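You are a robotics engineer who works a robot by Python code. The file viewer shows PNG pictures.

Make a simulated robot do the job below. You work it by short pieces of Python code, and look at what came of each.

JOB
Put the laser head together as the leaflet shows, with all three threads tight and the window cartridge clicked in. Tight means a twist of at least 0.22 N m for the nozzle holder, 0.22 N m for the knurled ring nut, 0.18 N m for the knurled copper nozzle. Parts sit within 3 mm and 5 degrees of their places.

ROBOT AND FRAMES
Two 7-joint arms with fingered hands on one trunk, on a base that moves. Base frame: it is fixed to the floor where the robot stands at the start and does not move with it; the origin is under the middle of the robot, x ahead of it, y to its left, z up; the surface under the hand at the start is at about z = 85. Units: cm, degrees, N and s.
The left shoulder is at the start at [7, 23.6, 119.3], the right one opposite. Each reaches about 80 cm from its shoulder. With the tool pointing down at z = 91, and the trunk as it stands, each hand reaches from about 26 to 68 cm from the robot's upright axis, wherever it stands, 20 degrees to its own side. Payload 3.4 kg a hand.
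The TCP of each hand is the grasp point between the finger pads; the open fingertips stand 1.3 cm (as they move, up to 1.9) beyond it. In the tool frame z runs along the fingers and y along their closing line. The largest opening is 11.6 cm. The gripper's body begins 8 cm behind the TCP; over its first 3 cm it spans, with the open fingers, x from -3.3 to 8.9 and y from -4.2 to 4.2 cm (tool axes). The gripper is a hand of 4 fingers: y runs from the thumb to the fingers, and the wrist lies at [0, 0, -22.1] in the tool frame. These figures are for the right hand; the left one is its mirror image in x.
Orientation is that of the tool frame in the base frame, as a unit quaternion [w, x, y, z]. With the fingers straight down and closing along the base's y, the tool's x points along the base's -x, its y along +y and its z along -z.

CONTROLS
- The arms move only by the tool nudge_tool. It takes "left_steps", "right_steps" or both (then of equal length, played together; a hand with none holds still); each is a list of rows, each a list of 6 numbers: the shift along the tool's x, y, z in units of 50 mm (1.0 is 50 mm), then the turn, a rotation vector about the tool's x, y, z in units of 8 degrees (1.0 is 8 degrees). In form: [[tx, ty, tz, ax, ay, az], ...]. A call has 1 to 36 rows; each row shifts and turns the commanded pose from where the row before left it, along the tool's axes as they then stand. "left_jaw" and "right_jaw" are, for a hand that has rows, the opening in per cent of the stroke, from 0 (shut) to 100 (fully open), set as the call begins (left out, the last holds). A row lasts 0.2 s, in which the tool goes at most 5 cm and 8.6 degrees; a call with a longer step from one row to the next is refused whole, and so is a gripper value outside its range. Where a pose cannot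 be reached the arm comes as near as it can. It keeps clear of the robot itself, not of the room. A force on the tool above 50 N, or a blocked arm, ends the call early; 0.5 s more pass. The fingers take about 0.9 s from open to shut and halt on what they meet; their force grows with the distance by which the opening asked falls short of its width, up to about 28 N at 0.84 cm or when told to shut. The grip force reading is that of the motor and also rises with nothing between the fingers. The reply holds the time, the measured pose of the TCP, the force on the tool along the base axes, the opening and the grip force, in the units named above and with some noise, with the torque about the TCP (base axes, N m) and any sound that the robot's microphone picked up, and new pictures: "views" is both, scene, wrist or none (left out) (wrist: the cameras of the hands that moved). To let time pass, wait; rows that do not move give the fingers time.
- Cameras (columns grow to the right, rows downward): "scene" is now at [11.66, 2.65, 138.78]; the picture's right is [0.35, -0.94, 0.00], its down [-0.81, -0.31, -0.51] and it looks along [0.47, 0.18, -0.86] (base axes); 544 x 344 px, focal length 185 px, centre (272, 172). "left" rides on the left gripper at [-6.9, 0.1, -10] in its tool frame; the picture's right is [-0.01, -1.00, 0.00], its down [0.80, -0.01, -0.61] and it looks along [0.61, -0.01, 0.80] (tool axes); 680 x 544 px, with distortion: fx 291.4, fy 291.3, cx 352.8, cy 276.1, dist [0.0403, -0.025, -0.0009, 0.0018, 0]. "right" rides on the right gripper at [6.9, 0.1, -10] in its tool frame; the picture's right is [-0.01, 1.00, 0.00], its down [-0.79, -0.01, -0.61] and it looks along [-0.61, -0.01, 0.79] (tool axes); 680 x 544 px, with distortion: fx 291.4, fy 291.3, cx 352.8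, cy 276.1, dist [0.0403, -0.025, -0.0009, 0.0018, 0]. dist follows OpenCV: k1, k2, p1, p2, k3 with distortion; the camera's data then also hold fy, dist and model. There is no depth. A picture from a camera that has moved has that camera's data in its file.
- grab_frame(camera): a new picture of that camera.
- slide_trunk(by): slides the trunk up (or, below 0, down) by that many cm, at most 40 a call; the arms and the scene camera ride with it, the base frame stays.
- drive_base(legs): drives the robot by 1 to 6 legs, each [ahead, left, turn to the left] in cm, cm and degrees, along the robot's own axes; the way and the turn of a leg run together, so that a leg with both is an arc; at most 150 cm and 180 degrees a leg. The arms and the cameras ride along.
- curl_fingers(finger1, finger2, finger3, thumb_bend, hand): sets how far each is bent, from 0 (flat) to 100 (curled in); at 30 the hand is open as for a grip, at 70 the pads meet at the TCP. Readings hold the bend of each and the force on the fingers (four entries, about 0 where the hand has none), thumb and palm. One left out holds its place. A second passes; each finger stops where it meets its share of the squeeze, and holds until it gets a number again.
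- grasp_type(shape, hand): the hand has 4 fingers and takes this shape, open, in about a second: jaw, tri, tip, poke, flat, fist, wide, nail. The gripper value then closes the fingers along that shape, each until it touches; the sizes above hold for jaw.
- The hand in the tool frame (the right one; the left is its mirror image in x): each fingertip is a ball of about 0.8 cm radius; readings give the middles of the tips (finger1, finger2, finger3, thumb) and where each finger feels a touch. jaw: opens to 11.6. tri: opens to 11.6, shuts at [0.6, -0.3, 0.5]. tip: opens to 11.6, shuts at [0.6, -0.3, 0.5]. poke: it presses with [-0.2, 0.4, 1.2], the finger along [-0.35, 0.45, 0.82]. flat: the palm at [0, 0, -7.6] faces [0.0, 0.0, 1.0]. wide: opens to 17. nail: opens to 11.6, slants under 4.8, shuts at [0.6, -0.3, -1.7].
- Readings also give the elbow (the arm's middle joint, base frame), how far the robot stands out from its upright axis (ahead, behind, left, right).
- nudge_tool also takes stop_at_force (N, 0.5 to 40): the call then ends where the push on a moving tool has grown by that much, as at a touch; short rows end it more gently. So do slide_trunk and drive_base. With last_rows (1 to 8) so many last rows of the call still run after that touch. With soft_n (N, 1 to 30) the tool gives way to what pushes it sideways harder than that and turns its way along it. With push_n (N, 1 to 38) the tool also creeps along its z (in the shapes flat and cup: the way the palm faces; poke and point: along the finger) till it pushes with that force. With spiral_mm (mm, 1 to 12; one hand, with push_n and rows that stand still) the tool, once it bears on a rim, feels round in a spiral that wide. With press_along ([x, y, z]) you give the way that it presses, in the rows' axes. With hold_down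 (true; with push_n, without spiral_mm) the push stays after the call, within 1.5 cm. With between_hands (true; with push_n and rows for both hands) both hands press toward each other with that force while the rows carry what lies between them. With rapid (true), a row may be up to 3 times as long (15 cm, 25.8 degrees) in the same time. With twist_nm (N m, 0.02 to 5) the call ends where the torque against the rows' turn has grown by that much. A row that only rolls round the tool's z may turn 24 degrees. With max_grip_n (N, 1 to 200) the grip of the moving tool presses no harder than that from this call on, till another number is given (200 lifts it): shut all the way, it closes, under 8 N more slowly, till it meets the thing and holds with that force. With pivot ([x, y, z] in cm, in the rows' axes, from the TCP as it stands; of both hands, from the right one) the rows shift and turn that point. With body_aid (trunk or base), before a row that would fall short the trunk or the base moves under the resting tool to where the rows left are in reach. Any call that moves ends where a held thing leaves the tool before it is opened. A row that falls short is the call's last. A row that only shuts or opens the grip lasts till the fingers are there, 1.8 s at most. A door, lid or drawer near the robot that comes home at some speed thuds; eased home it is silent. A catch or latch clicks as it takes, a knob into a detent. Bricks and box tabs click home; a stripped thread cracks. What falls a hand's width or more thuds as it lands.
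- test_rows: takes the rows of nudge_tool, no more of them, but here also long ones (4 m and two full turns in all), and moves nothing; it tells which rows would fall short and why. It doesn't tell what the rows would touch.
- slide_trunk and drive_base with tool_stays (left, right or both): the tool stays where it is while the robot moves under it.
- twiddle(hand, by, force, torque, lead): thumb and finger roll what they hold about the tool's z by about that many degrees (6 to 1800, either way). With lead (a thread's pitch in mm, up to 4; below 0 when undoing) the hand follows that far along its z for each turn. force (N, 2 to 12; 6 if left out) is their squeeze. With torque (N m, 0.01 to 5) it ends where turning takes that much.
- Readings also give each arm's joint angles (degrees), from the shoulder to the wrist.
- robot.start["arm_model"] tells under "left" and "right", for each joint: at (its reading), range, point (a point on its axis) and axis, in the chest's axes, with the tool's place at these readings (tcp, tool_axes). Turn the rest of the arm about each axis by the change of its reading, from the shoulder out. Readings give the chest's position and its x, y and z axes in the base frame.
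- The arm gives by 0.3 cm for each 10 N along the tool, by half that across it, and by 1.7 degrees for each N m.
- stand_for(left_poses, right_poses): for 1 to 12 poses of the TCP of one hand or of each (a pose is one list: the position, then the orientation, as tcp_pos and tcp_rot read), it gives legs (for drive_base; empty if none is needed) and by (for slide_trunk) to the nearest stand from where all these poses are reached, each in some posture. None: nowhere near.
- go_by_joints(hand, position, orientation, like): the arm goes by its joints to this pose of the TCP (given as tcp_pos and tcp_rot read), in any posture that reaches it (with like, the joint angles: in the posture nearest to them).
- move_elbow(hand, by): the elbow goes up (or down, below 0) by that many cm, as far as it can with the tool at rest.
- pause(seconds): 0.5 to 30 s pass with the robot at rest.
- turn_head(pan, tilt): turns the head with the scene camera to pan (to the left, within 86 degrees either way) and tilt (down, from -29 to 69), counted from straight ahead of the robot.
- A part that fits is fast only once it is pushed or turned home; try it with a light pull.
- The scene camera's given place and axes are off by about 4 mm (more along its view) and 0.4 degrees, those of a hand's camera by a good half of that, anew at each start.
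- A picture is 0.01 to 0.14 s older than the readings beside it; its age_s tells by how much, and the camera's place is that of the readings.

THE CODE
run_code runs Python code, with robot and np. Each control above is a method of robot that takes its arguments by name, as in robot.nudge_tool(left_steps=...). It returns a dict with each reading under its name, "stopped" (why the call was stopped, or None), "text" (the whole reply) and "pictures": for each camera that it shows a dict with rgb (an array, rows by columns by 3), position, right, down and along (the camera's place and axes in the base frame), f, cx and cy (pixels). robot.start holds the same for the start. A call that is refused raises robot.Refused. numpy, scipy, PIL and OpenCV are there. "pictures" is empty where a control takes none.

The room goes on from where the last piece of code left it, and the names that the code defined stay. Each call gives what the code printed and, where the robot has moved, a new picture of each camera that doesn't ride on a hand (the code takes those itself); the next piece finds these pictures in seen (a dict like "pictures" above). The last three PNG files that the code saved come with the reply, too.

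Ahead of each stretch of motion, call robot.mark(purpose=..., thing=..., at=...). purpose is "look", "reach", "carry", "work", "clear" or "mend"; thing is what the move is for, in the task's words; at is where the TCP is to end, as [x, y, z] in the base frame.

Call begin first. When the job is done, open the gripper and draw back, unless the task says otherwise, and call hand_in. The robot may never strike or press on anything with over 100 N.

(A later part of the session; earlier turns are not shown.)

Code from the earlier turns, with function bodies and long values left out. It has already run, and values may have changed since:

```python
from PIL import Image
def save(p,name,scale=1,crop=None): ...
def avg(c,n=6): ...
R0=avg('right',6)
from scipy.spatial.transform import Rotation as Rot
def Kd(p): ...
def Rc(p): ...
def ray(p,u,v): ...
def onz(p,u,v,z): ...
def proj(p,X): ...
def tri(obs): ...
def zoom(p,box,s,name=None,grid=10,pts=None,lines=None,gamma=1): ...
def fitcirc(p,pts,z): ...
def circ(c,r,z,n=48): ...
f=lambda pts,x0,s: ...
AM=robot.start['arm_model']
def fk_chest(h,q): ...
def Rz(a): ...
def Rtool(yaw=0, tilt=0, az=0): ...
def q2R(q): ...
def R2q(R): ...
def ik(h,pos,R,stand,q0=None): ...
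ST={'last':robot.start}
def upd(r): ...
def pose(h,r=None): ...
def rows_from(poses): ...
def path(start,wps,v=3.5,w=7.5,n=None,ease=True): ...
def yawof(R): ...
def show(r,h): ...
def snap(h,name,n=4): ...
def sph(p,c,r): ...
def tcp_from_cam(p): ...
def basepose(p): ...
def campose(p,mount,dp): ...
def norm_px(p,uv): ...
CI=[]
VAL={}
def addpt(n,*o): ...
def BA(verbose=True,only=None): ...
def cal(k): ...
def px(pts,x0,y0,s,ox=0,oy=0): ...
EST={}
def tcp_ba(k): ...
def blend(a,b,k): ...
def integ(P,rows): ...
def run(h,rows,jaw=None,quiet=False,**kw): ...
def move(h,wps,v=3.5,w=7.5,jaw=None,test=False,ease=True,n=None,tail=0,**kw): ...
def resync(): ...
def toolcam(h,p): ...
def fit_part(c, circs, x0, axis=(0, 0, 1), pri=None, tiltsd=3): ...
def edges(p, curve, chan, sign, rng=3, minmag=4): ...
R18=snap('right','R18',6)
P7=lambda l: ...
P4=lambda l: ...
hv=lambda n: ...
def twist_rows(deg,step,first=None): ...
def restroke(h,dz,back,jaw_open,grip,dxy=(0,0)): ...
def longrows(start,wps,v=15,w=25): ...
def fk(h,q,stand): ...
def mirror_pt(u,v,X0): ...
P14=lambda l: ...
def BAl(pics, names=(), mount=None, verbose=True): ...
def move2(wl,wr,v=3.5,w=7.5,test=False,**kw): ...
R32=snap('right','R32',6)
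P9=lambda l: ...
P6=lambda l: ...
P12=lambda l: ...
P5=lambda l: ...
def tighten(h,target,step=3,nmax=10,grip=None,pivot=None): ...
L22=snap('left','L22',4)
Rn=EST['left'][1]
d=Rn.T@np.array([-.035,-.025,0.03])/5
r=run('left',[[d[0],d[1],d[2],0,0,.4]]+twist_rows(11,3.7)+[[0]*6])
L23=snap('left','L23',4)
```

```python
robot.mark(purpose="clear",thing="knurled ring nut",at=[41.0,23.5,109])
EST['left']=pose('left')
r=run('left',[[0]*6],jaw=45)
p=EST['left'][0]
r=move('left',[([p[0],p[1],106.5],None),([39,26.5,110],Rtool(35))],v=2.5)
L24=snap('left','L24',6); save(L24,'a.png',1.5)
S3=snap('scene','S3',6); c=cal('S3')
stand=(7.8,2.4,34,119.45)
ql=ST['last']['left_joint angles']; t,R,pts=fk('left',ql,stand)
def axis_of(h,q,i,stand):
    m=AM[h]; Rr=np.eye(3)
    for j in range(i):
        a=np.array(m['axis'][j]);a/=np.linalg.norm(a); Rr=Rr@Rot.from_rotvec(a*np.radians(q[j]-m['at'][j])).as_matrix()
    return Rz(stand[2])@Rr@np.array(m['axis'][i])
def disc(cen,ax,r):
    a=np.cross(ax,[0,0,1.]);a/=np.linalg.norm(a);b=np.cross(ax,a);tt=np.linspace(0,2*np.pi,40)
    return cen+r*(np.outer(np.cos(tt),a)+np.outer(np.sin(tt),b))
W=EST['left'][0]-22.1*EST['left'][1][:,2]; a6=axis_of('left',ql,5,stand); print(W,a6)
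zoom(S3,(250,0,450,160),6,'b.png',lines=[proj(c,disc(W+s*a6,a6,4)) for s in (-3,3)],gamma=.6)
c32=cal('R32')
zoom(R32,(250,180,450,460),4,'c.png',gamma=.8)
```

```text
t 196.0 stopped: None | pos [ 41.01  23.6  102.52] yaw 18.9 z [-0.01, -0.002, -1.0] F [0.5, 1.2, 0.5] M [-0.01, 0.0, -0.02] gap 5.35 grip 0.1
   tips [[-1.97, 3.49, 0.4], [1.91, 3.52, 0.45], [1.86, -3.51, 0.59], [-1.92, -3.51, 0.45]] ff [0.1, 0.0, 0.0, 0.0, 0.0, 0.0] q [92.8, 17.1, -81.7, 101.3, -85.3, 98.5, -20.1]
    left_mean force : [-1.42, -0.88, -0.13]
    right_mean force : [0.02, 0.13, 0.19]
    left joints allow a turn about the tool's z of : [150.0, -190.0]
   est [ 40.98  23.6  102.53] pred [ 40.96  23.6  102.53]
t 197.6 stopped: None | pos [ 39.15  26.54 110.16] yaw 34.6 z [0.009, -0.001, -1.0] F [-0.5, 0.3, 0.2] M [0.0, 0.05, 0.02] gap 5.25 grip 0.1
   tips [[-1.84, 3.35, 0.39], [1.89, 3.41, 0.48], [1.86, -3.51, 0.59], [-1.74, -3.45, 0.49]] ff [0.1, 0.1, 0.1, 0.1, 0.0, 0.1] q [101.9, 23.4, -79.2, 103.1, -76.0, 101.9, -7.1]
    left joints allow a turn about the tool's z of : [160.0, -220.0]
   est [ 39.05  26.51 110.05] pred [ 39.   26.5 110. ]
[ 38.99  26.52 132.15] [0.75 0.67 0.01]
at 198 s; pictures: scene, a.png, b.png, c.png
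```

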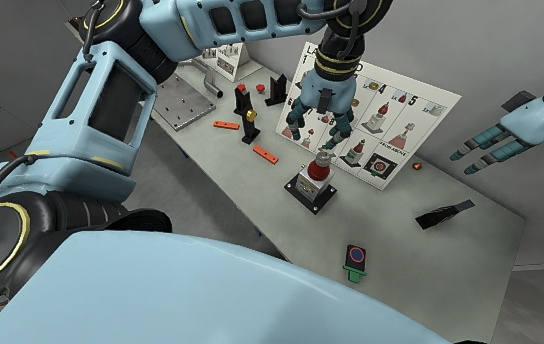

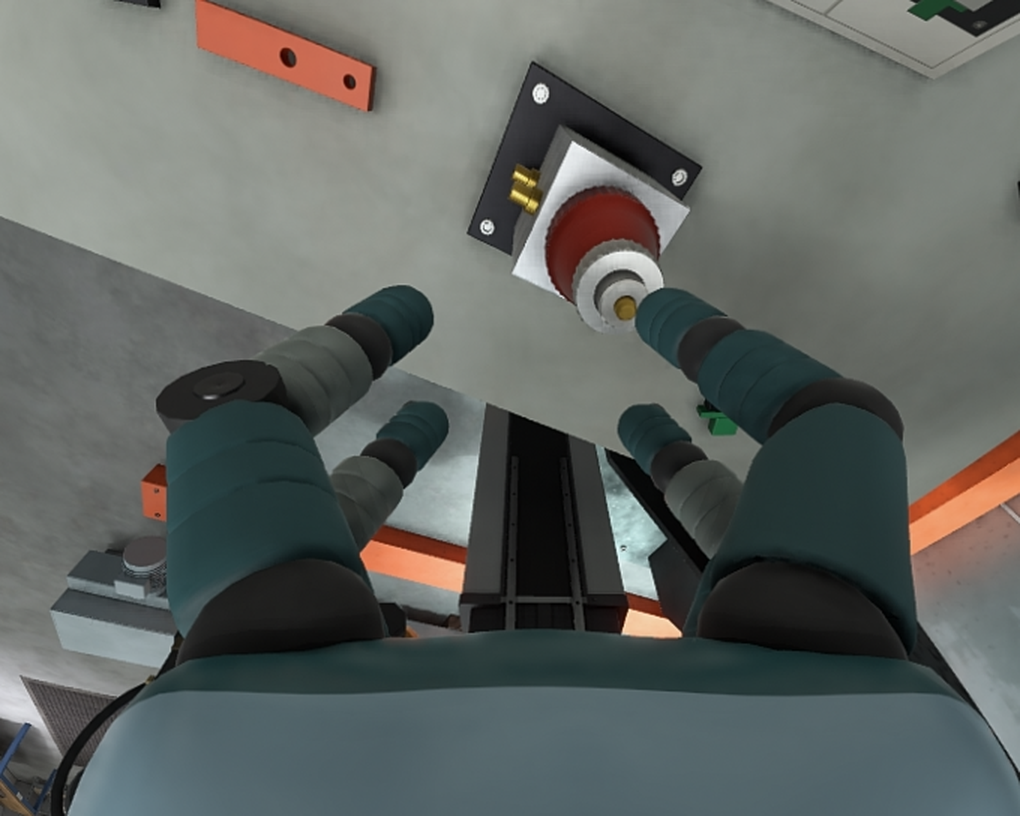

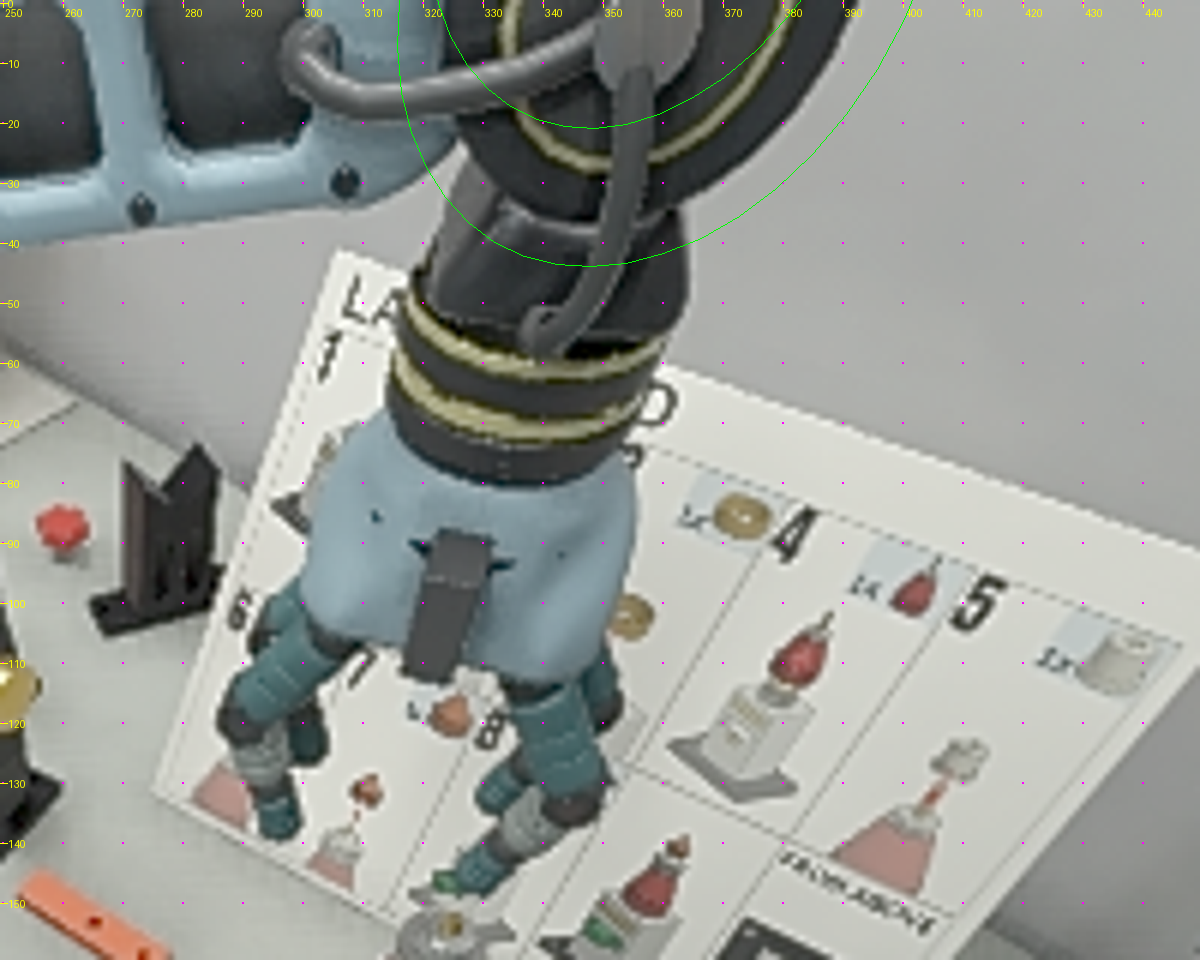

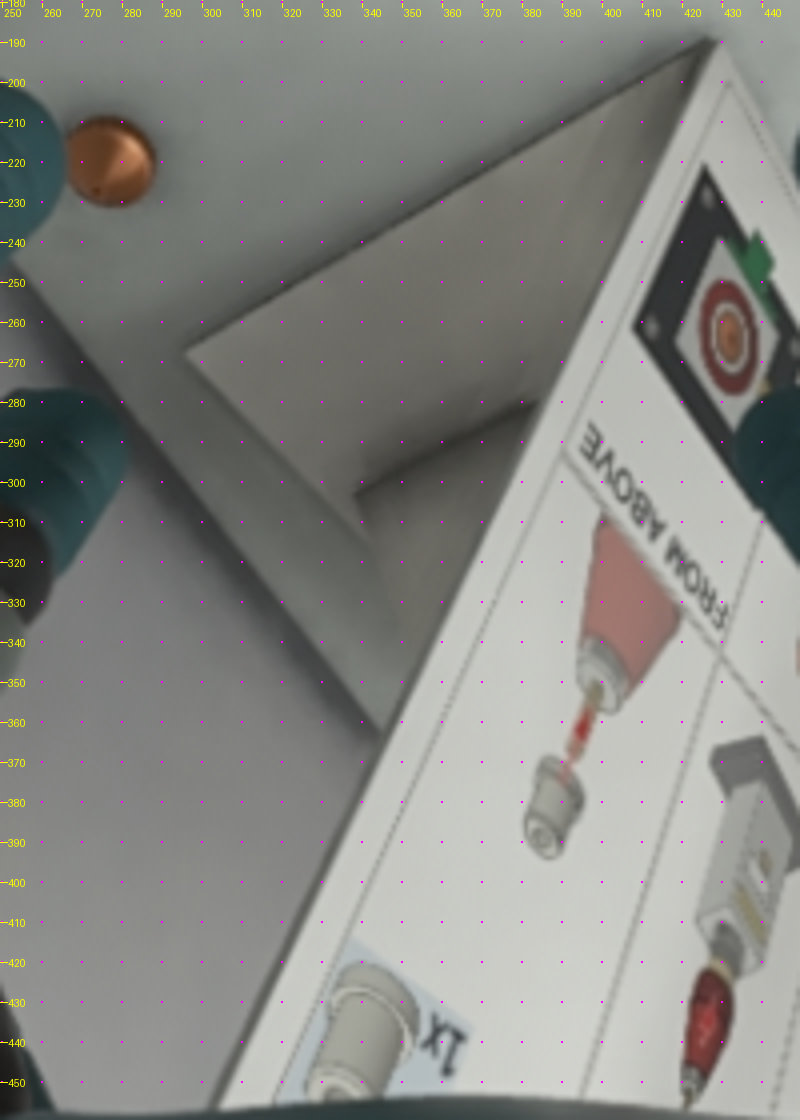

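```python
cR0,c18,cS3=cal('R0'),cal('R18'),cal('S3')
im=Image.new('RGB',(1000,400))
im.paste(zoom(R0,(425,385,465,420),8),(0,0)); im.paste(zoom(R18,(0,510,40,544),8),(330,0)); im.paste(zoom(S3,(440,80,480,115),8),(660,0)); im.save('a.png')
TR,e=tri([(cR0,443,404),(c18,10,531),(cS3,461,95.5)]); print('top corner',TR,e)
BR=onz(c32,428,189,85.2); BB=onz(c32,295.5,267.5,85.2); print('bottom corner',BR,'base back corner',BB)
print('far edge',onz(c32,255,246,85),onz(c32,344,363,85),onz(c32,65,0,85))
print('nozzle',onz(c32,277.5,218.5,85.4),VAL['noz'])
def hand_pts(p,R,mirror=1,open_y=3.0):
    P=[]
    for sx in (-1.9,1.9):
        for sy in (-1,1):
            P+=[((sx,sy*open_y,.45),.85),((sx,sy*(open_y+1.1),-1.2),.9),((sx,sy*(open_y+1.7),-3.6),1.15),((sx,sy*3.6,-7.5),1.3),((sx*1.1,sy*3,-9.5),1.3),((sx*1.1,sy*3,-11.5),1.3)]
    P+=[((0,0,-14),3.2),((0,0,-17),3.2),((0,0,-22.1),5.),((7.5*mirror,0,-10.5),2.2),((-3*mirror,0,-10),1.3),((-3*mirror,0,-12),1.3)]
    return np.array([p+R@np.array(a) for a,_ in P]),np.array([b for _,b in P])
e1=(TR-BR); Lh=np.linalg.norm(e1); e1/=Lh; e2=np.array([-np.sin(np.radians(17.5)),np.cos(np.radians(17.5)),0]); e2-=e1*(e1@e2); e2/=np.linalg.norm(e2)
nw=np.array([np.cos(np.radians(9.1)),np.sin(np.radians(9.1)),0]); uw=nw@np.array([85.48,-13.53,0])
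def clear(p,R,open_y=3.0):
    X,rr=hand_pts(np.array(p,float),R,1,open_y); d=X-BR
    q=BR+np.outer(np.clip(d@e1,0,Lh),e1)+np.outer(np.clip(d@e2,0,43),e2)
    return round(float((np.linalg.norm(X-q,axis=1)-rr).min()),1),round(float((uw-X@nw-rr).min()),1)
Nz=np.array(VAL['noz'])
for yw in [10,20,30,40,50]:
    R=Rtool(yw); p=np.r_[Nz,86.3]-R@np.array([-1.9,0,0])
    print(yw,p,[clear(p+[0,0,dz],R) for dz in (0,3,6,10)],[clear(p+[-1,-2.5,dz],R) for dz in (8,14,20)])
```

```text
top corner [ 73.36  14.39 111.49] [array([ 0.51, -0.14]), array([ 0.65, -0.66]), array([ 0.68, -0.16])]
bottom corner [59.43  9.7  85.2 ] base back corner [77.52 15.6  85.2 ]
far edge [81.22 11.26 85.  ] [77.3  37.21 85.  ] [ 85.44 -13.77  85.  ]
nozzle [76.75  8.39 85.4 ] [76.88  8.61]
10 [75.01  8.28 86.3 ] [(1.4, 1.9), (1.3, 1.9), (2.0, 1.9), (1.7, 1.9)] [(3.5, 3.3), (2.4, 3.3), (2.9, 3.3)]
20 [75.1   7.96 86.3 ] [(1.7, 1.9), (1.7, 1.9), (2.3, 1.9), (2.2, 1.9)] [(3.9, 3.2), (2.9, 3.2), (2.8, 3.2)]
30 [75.24  7.66 86.3 ] [(2.1, 1.8), (2.0, 1.8), (2.6, 1.8), (2.7, 1.8)] [(4.2, 3.1), (3.7, 3.1), (2.9, 3.1)]
40 [75.43  7.39 86.3 ] [(2.4, 1.4), (2.3, 1.4), (2.9, 1.4), (3.1, 1.4)] [(4.7, 2.8), (3.6, 2.8), (3.2, 2.8)]
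50 [75.66  7.16 86.3 ] [(2.7, 0.8), (2.6, 0.8), (3.1, 0.8), (3.1, 0.8)] [(4.8, 2.1), (3.7, 2.1), (3.8, 2.1)]
at 198 s; pictures: a.png
```

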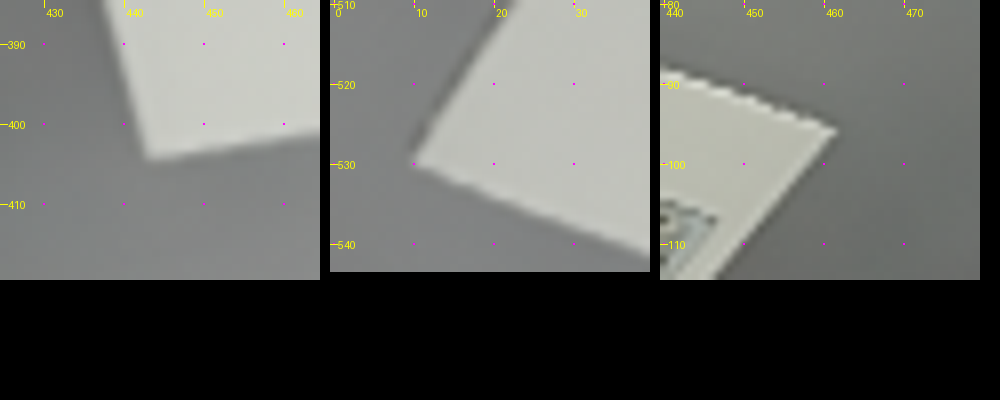

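```python
Rg=Rtool(30); farp=np.array([-1.9,0,0]); pg=np.r_[Nz,86.3]-Rg@farp
wl=[([28,42,113],Rtool(35)),([18,53,113],Rtool(35))]
wr=[([70,3.5,102],Rtool(48)),(pg+[-.6,-1.2,8],Rg)]
t=move2(wl,wr,test=True)
t2=move('right',wr+[(pg,Rg)],test=True)
if 'every row is in reach' in t['text'] and 'every row is in reach' in t2['text']:
    robot.mark(purpose="reach",thing="knurled copper nozzle",at=[float(x) for x in pg])
    r=move2(wl,wr,right_jaw=36)
    R33=snap('right','R33',8); save(R33,'a.png',1.5)
    c=cal('R33'); u,v=proj(c,np.r_[Nz,86])[0].astype(int)
    zoom(R33,(u-35,v-35,u+35,v+35),13,'b.png',lines=[proj(c,circ(Nz,1.31,85)),proj(c,circ(Nz,1.31,85.85))],pts=proj(c,VAL['noz_tip']),gamma=.7)
```

```text
12 every row is in reach
left fingertips at the last pose, as now bent (base frame): [[17.8, 56.9, 112.6], [14.7, 54.7, 112.5], [18.6, 49.0, 112.5], [21.6, 51.2, 112.5]]
right fingertips at the last pose, as now bent (base frame): [[70.7, 9.0, 93.7], [74.0, 10.9, 93.7], [78.3, 3.4, 93.8], [75.0, 1.5, 93.9]]
11 every row is in reach
right fingertips at the last pose, as now bent (base frame): [[71.3, 10.2, 85.8], [74.6, 12.1, 85.8], [78.9, 4.6, 85.8], [75.6, 2.7, 85.9]]
t 201.3 stopped: None | pos [ 18.14  53.01 113.03] yaw 34.9 z [0.002, 0.001, -1.0] F [0.1, 0.0, -0.3] M [0.01, -0.01, 0.01] gap 5.25 grip 0.0
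   tips [[-1.84, 3.35, 0.39], [1.89, 3.41, 0.48], [1.86, -3.51, 0.59], [-1.74, -3.45, 0.49]] ff [0.0, 0.1, 0.0, 0.0, 0.1, 0.0] q [107.8, 81.9, -78.4, 114.6, -74.6, 115.0, -52.5]
    left joints allow a turn about the tool's z of : [120.0, -220.0]
    right joints allow a turn about the tool's z of : [60.0, -280.0]
t 201.3 stopped: None | pos [74.43  6.09 94.14] yaw 29.9 z [-0.004, -0.001, -1.0] F [-0.2, -0.2, 0.1] M [-0.01, 0.02, -0.01] gap 4.11 grip 0.1
   tips [[1.91, 2.88, 0.53], [-1.88, 2.89, 0.51], [-1.97, -2.85, 0.55], [1.95, -2.93, 0.51]] ff [0.0, 0.0, 0.1, 0.0, 0.0, 0.0] q [88.8, 46.4, -92.9, 66.2, -89.2, 86.1, 113.8]
    left joints allow a turn about the tool's z of : [120.0, -220.0]
    right joints allow a turn about the tool's z of : [60.0, -280.0]
at 201 s; pictures: scene, a.png, b.png
```

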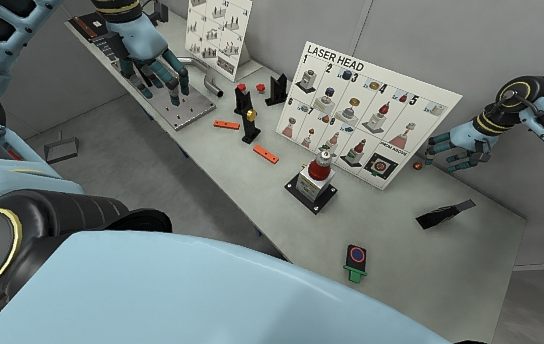

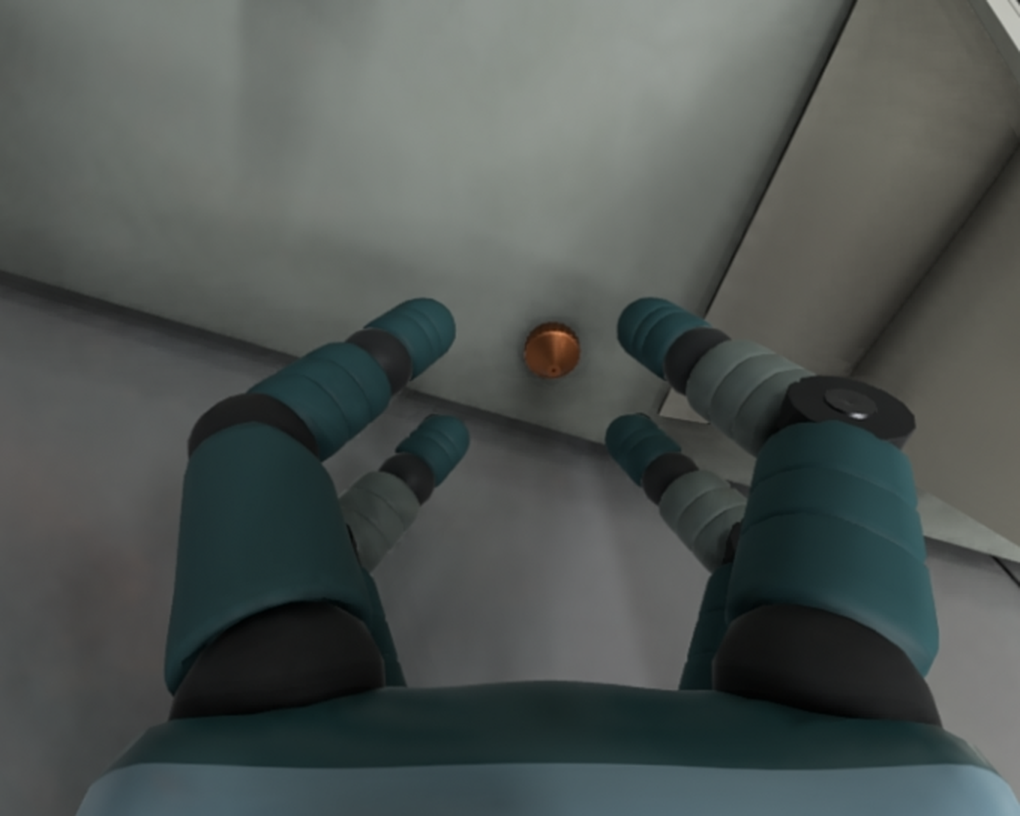

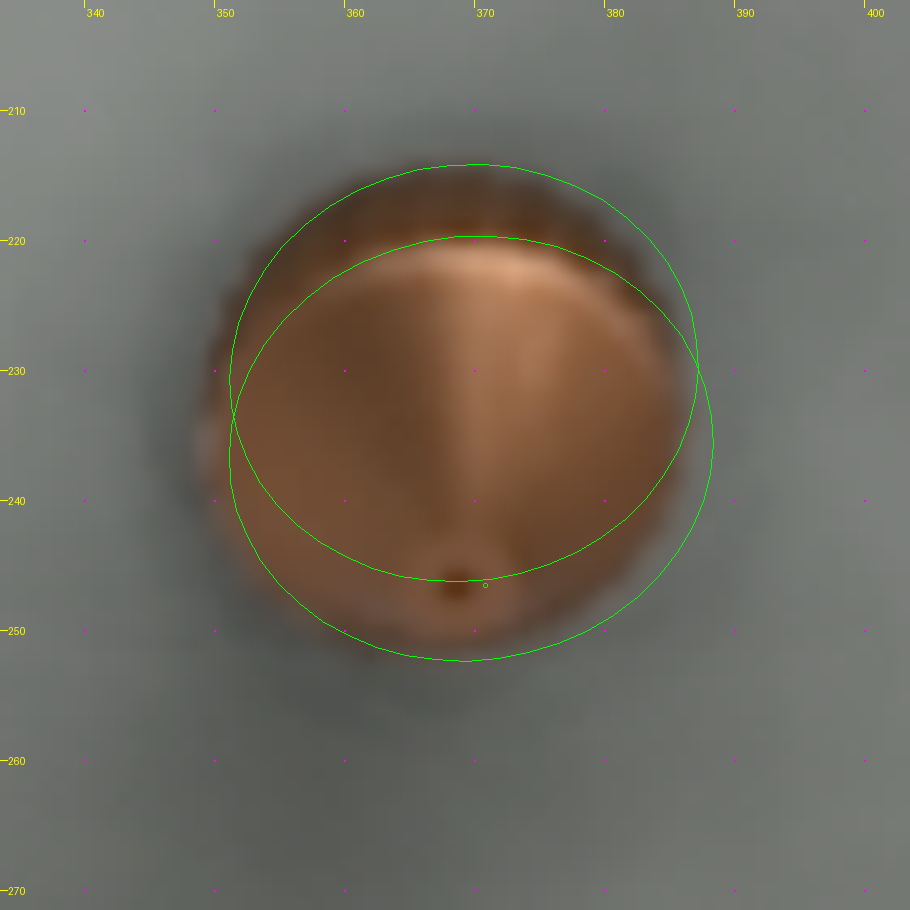

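```python
x0,y0_=u-35,v-35; P13=lambda l:px(l,x0,y0_,13)
addpt('noz_tip',('R33',368.6,246.4))
CI.append(('R33','noz','tab_z','noz_r',P13([(445,163),(300,207),(590,205)])))
CI.append(('R33','noz','noz_z1','noz_r',P13([(200,440),(688,430),(440,662),(445,236),(270,600),(610,590)])))
BAl(['R33'],['noz','noz_tip','noz_r','noz_z1'])
EST['right']=tcp_ba('R33'); Nz=np.array(VAL['noz']); pg=np.r_[Nz,86.42]-Rg@farp
r=move('right',[(pg+[0,0,3],Rg),(pg,Rg)],v=1.6)
R34=snap('right','R34',8); c=cal('R34')
zoom(R34,(275,185,445,345),6,'a.png',lines=[proj(c,circ(Nz,1.31,85)),proj(c,circ(Nz,1.31,85.85))],pts=proj(c,VAL['noz_tip']),gamma=.6)
```

```text
R33 dp [-0.06  0.11 -0.    0.02  0.01  0.01] tcp [74.41  6.2  94.25]
noz [76.89  8.6 ] +- [0.02 0.03]
noz_tip [76.88  8.61 87.18] +- [0.04 0.06 0.07]
noz_r [1.31] +- [0.01]
noz_z1 [85.84] +- [0.04]
t 203.2 stopped: None | pos [75.38  7.59 86.3 ] yaw 29.9 z [0.002, -0.008, -1.0] F [-0.2, 0.1, 0.2] M [-0.03, 0.06, -0.01] gap 4.11 grip 0.0
   tips [[1.91, 2.88, 0.53], [-1.88, 2.89, 0.51], [-1.97, -2.85, 0.55], [1.95, -2.93, 0.51]] ff [0.2, 0.0, 0.1, 0.0, 0.1, 0.0] q [80.7, 38.9, -94.1, 54.8, -90.6, 77.8, 110.2]
    right joints allow a turn about the tool's z of : [60.0, -280.0]
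   est [75.28  7.63 86.38] pred [75.24  7.65 86.42]
at 203 s; pictures: scene, a.png
```

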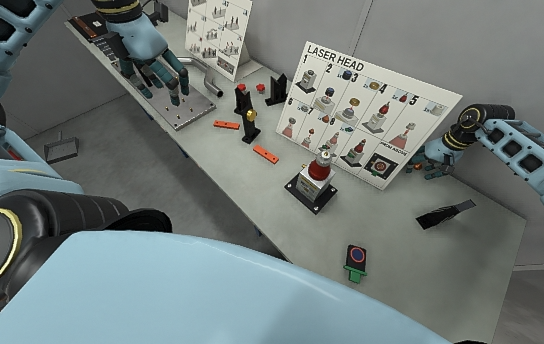

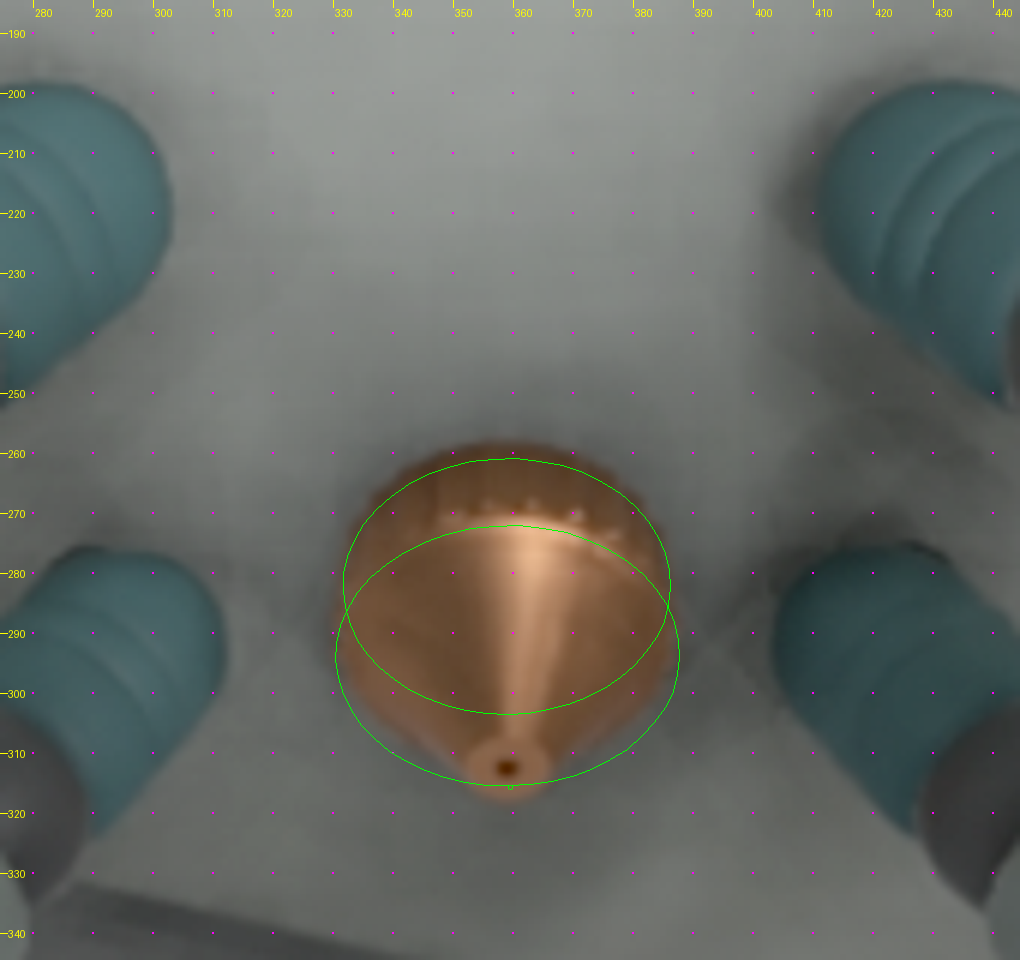

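```python
tc=toolcam('right',R34); P6=lambda l:px(l,275,185,6)
hN=VAL['noz_tip'][2]-85; hB=VAL['noz_z1'][0]-85
def fit_noz(tc,bottom,band,tip,x0,zsd=.1,tiltsd=.3):
    circs=[(bottom,1.31,0),(band,1.31,-hB)]
    t_=np.array(tip); circs.append(([t_+[.3,0],t_-[.3,0],t_+[0,.2],t_-[0,.2]],.012,-hN))
    return fit_part(tc,circs,x0,pri=(x0,[1,1,zsd]),tiltsd=tiltsd)
xz,cv=fit_noz(tc,P6([(505,438),(400,470),(610,470)]),P6([(331,635),(680,635),(505,505)]),P6([(507,768)])[0],[-1.8,.05,1.38])
print(tcp_from_cam(R34)[0])
```

```text
fit [-1.73  0.07  1.33 -0.05 -0.01] +- [0.04 0.01 0.06 0.28 0.29] res [ 0.2  -0.17 -0.11  0.25  0.42 -0.1  -0.08  0.13 -0.04  0.07 -0.08 -0.01  0.04  0.01 -0.24]
[75.24  7.61 86.26]
at 203 s; pictures: none, as the robot has not moved
```

```python
r=run('right',[[.17/5,.05/5,0,0,0,0]]+[[0]*6]*6,jaw=0,max_grip_n=6)
R35=snap('right','R35',8)
zoom(R35,(275,185,445,345),6,'a.png',gamma=.6)
```

```text
t 205.1 stopped: None | pos [75.21  7.61 86.46] yaw 29.9 z [0.004, -0.007, -1.0] F [-0.4, -0.7, 0.2] M [-0.01, -0.02, 0.0] gap 0.43 grip 1.9
   tips [[1.84, 0.72, 0.59], [-1.92, 1.85, 0.52], [-1.84, -1.91, 0.48], [1.87, -0.59, 0.54]] ff [0.1, 2.2, 2.1, 0.1, 0.0, 0.1] q [80.8, 39.3, -94.1, 55.7, -90.7, 77.8, 110.8]
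    left_mean force : [-0.11, 0.18, 0.02]
    right_mean force : [-0.07, -0.21, 0.21]
    right_touch : [None, [-1.8, 1.33, 0.44], [-1.91, -1.4, 0.48], None]
    right joints allow a turn about the tool's z of : [60.0, -280.0]
   est [75.14  7.6  86.41] pred [75.11  7.59 86.38]
at 205 s; pictures: scene, a.png
```

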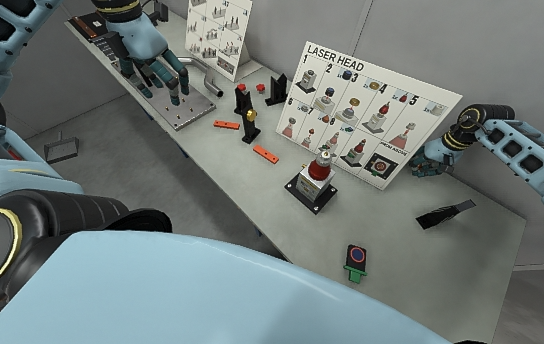

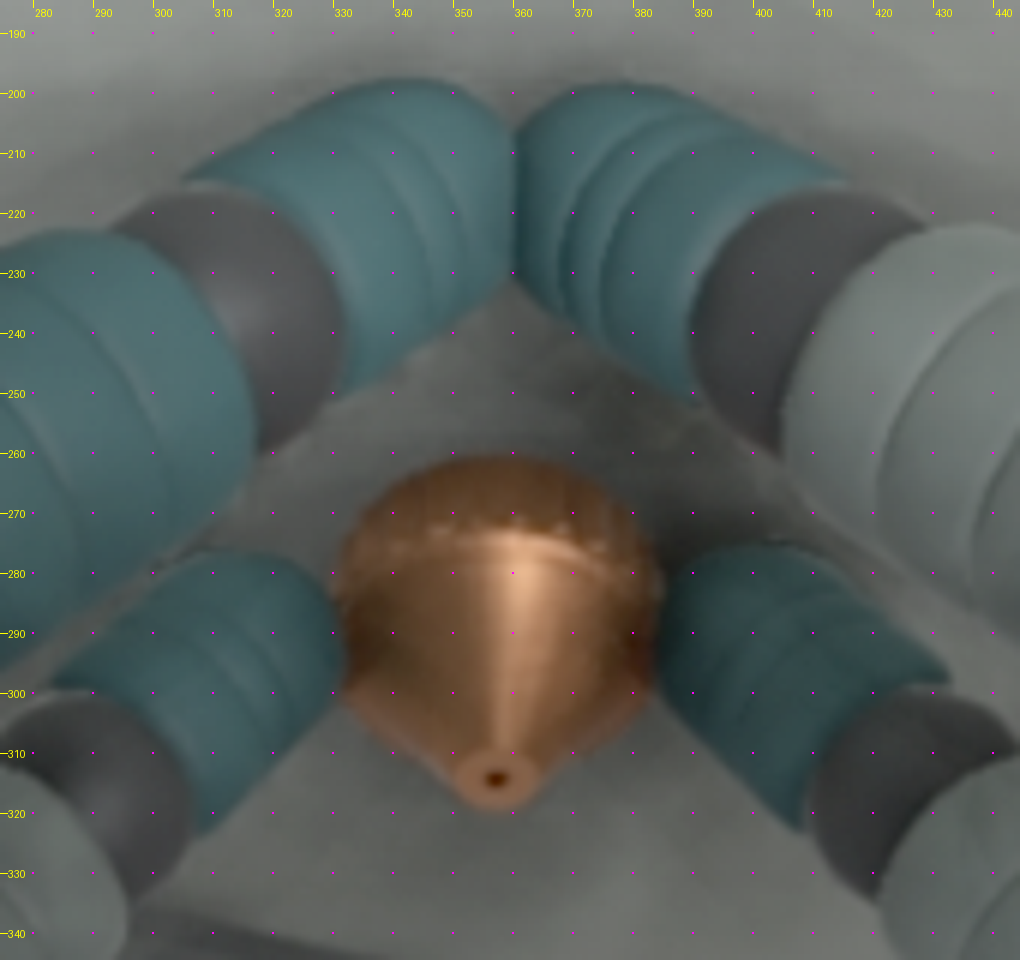

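```python
robot.mark(purpose="carry",thing="knurled copper nozzle",at=[42.9,23.5,105.7])
p=EST['right'][0]
r=move('right',[(p+[0,0,1.5],None),(p+[-.3,-.4,4],None)],v=.8)
R36=snap('right','R36',8)
zoom(R36,(275,185,445,345),6,'a.png',gamma=.6)
```

```text
t 207.3 stopped: None | pos [74.92  7.19 90.41] yaw 29.9 z [0.004, -0.007, -1.0] F [0.5, 0.1, -0.7] M [-0.01, 0.0, 0.02] gap 0.43 grip 6.3
   tips [[1.84, 0.72, 0.59], [-1.85, 1.81, 0.39], [-1.91, -1.89, 0.46], [1.94, -0.52, 0.42]] ff [0.0, 4.9, 4.9, 0.0, 0.0, 0.1] q [86.1, 42.6, -95.8, 61.4, -88.9, 81.3, 112.9]
    right_touch : [None, [-1.81, 1.22, 0.33], [-1.91, -1.27, 0.33], None]
    right joints allow a turn about the tool's z of : [60.0, -280.0]
   est [74.86  7.2  90.41] pred [74.84  7.2  90.41]
at 207 s; pictures: scene, a.png
```

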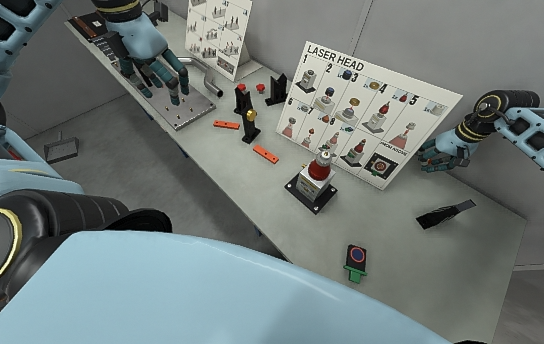

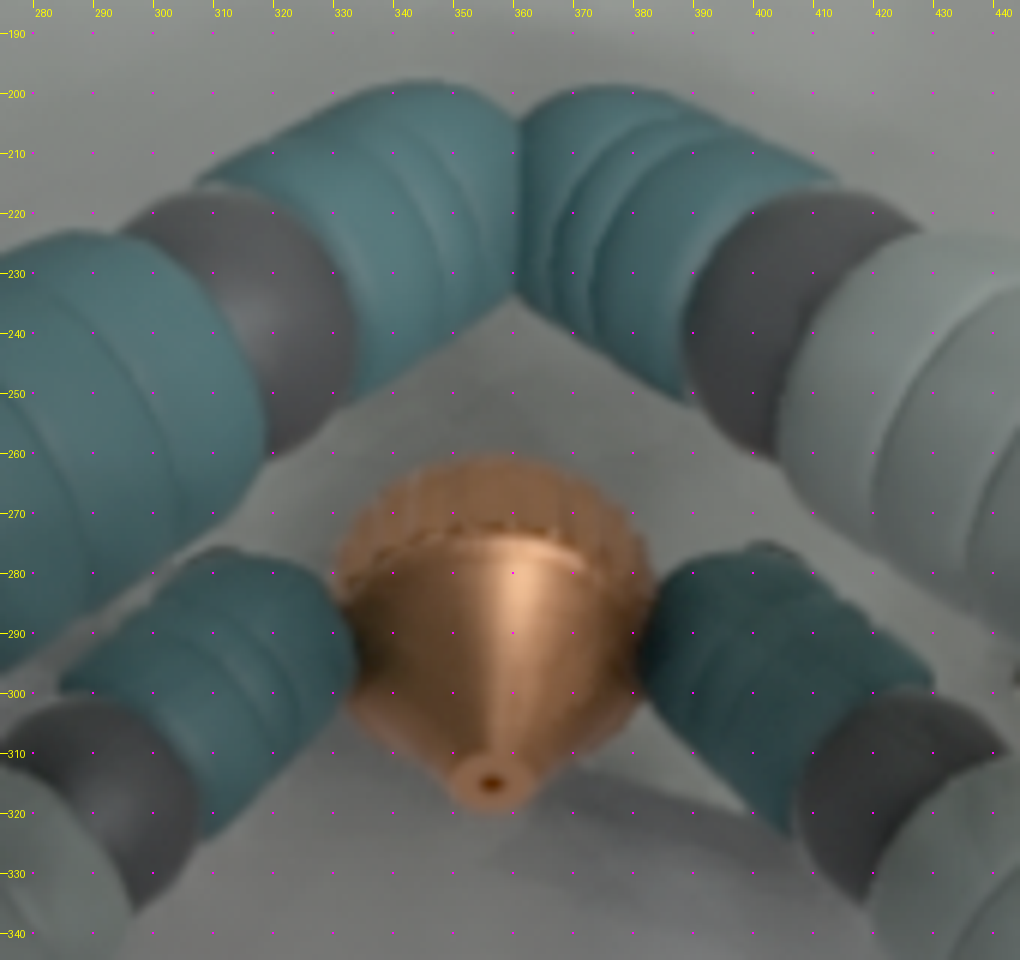

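```python
Rf=Rtool(295); S_=np.array(VAL['H2']); pf=np.r_[S_,109.8]-Rf@farp
wr=[([72.5,4,97.5],Rtool(62)),([64,3,107],Rtool(135)),([51,13,110.5],Rtool(215)),(pf,Rf)]
rows=path(EST['right'],wr,3.5,8.4); print(len(rows))
P=EST['right']; cl=[]
for row in rows:
    P=integ(P,[row]); cl.append(clear(P[0],P[1],1.9))
print(np.array(cl).min(0),cl[:12])
t=robot.test_rows(right_steps=rows); print(t['text'])
if len(rows)<=36 and 'every row is in reach' in t['text'] and np.array(cl).min()>1.5:
    r=run('right',rows)
    R37=snap('right','R37',8); save(R37,'b.png',1.5); c=cal('R37')
    zoom(R37,(275,185,445,345),6,'a.png',gamma=.6,lines=[proj(c,circ(S_,.35,104.66))])
```

```text
34
[2.9 2.5] [(2.9, 2.5), (4.0, 3.1), (4.0, 3.8), (4.2, 4.3), (4.6, 5.0), (5.1, 5.8), (5.8, 6.7), (6.4, 7.8), (6.7, 8.9), (6.5, 9.8), (6.5, 10.6), (6.9, 11.6)]
every row is in reach
right fingertips at the last pose, as now bent (base frame): [[40.0, 27.2, 109.3], [42.6, 24.2, 109.4], [39.2, 22.7, 109.4], [38.9, 26.7, 109.4]]
t 215.2 stopped: None | pos [ 40.22  25.08 109.87] yaw -65.2 z [0.0, 0.0, -1.0] F [0.5, -0.3, -0.9] M [0.0, 0.0, -0.01] gap 0.43 grip 5.9
   tips [[1.84, 0.72, 0.59], [-1.85, 1.81, 0.39], [-1.91, -1.89, 0.46], [1.94, -0.52, 0.42]] ff [0.1, 4.9, 4.8, 0.0, 0.1, 0.0] q [102.1, 15.6, -80.2, 96.9, -76.8, 101.3, -87.5]
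    right_touch : [None, [-1.87, 1.24, 0.43], [-1.82, -1.28, 0.52], None]
    right joints allow a turn about the tool's z of : [310.0, -80.0]
   est [ 40.23  25.22 109.82] pred [ 40.24  25.28 109.8 ]
at 215 s; pictures: scene, b.png, a.png
```

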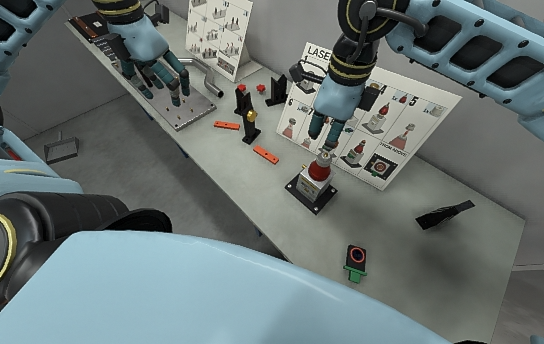

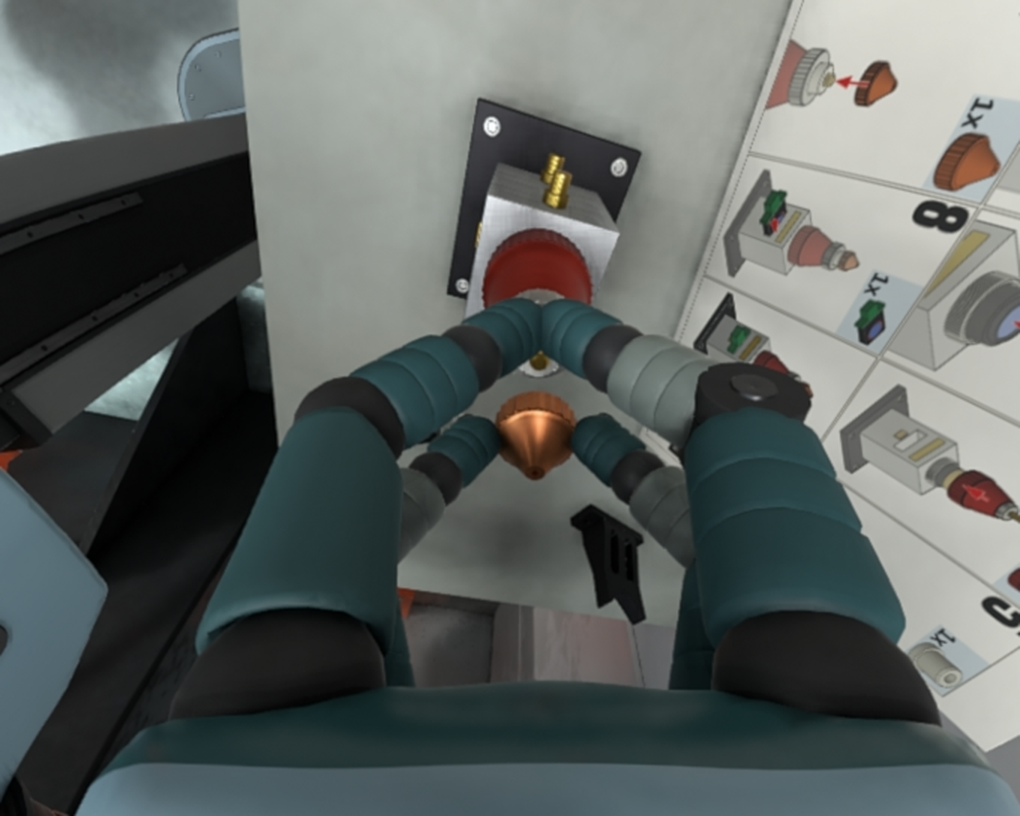

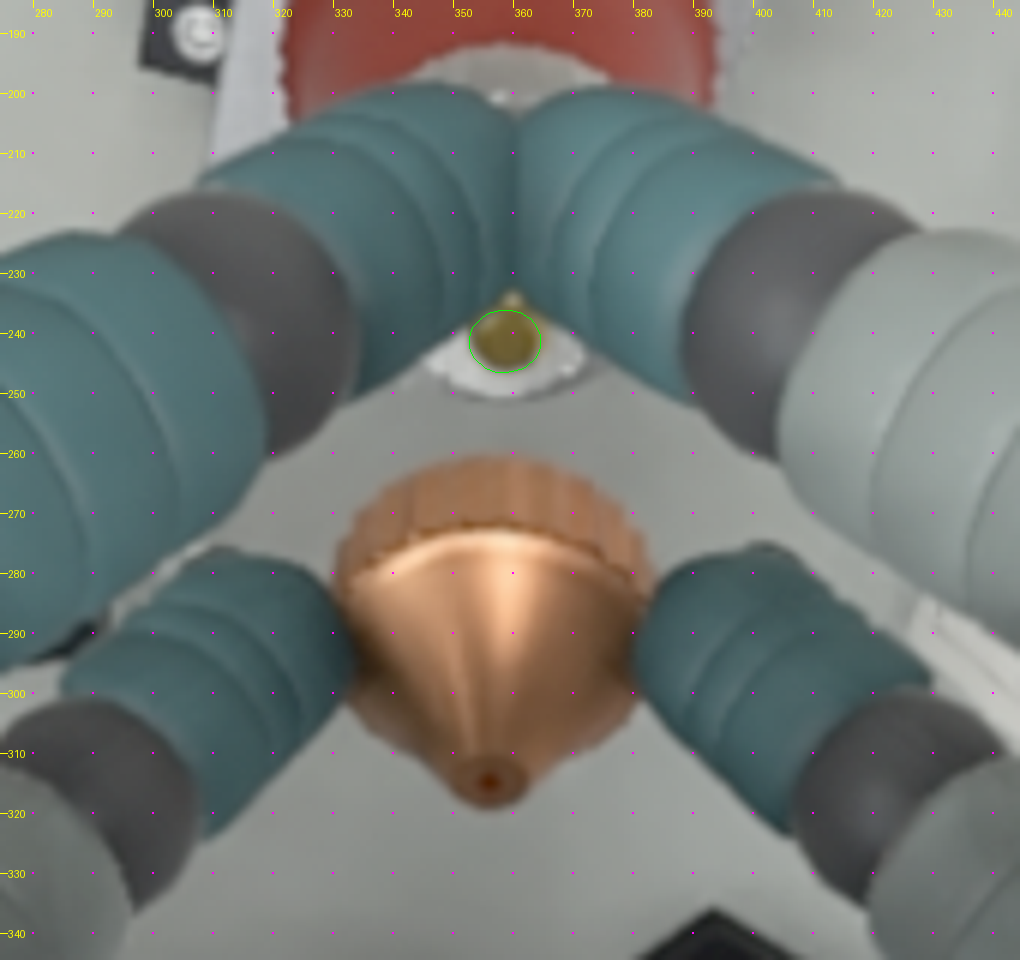

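```python
P6=lambda l:px(l,275,185,6); tc=toolcam('right',R37)
xz,cv=fit_noz(tc,P6([(497,454),(395,487),(600,485)]),P6([(495,522)]),P6([(490,782)])[0],[-1.9,0,1.35],zsd=.05,tiltsd=1)
c=cal('R37')
zoom(R37,(290,55,440,205),7,'a.png',pts=proj(c,[VAL[n] for n in ['fl','nr','nl','fr','s_nr','s_fl','s_nl']]),gamma=.8)
```

```text
fit [-1.9  -0.    1.36 -1.15 -0.18] +- [0.04 0.03 0.05 0.79 0.77] res [ 0.35 -0.68  0.26 -0.13 -0.08  0.33  0.04  0.2  -0.58 -0.09 -0.   -0.    0.08]
at 215 s; pictures: a.png
```

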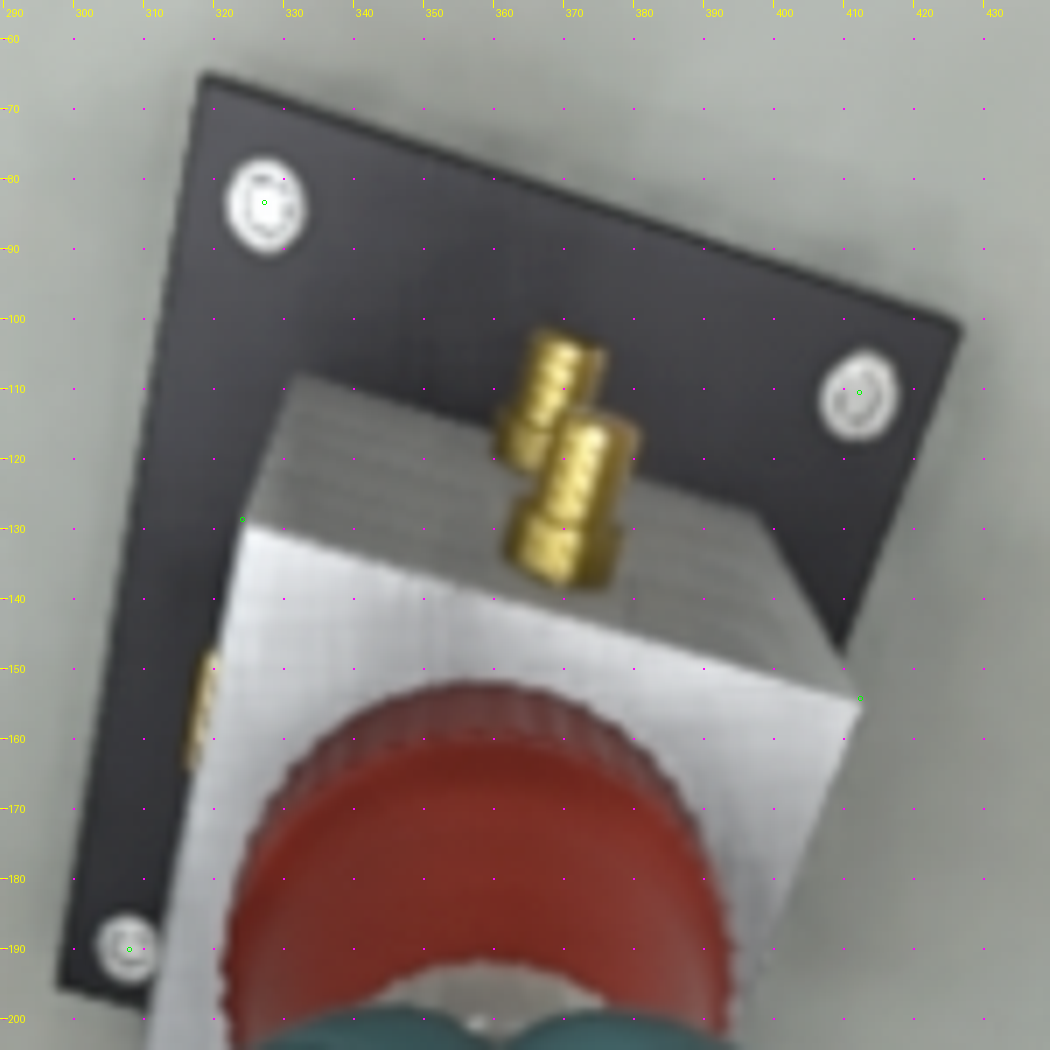

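```python
addpt('nl',('R37',324.3,129.2)); addpt('fl',('R37',412.7,155.2)); addpt('s_nl',('R37',327.5,83.8)); addpt('s_fl',('R37',412.2,110.9)); addpt('s_nr',('R37',307.7,190))
CI.append(('R37','H2','H2_stem','stem_r',P6([(505,372),(469,340),(543,340)])))
BAl(['R37'],['H2'])
EST['right']=tcp_ba('R37'); S_=np.array(VAL['H2']); zb=np.array([-1.9,0,1.36])
r=move('right',[(np.r_[S_,106.5]-Rf@zb,Rf),(np.r_[S_,105.1]-Rf@zb,Rf)],v=1.1)
R38=snap('right','R38',8); c=cal('R38')
zoom(R38,(280,55,450,330),4,'a.png',pts=proj(c,[VAL[n] for n in ['fl','nl','s_nr','s_fl','s_nl']]),gamma=.8,lines=[proj(c,circ(S_,.97,103.85))])
```

```text
R37 dp [-0.02  0.01  0.02  0.01  0.    0.02] tcp [ 40.12  25.16 109.8 ]
H2 [41.04 23.56] +- [0.01 0.01]
t 216.7 stopped: None | pos [ 40.27  25.27 106.48] yaw -65.2 z [0.0, 0.0, -1.0] F [-0.1, -0.8, -0.4] M [0.01, 0.03, 0.02] gap 0.43 grip 5.3
   tips [[1.84, 0.72, 0.59], [-1.85, 1.81, 0.39], [-1.91, -1.89, 0.46], [1.94, -0.52, 0.42]] ff [0.1, 4.9, 4.7, 0.0, 0.0, 0.0] q [98.9, 16.3, -82.8, 98.9, -80.1, 98.1, -87.3]
    right_touch : [None, [-1.83, 1.13, 0.43], [-1.88, -1.26, 0.48], None]
    right joints allow a turn about the tool's z of : [300.0, -80.0]
   est [ 40.25  25.28 106.47] pred [ 40.24  25.28 106.46]
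at 217 s; pictures: scene, a.png
```

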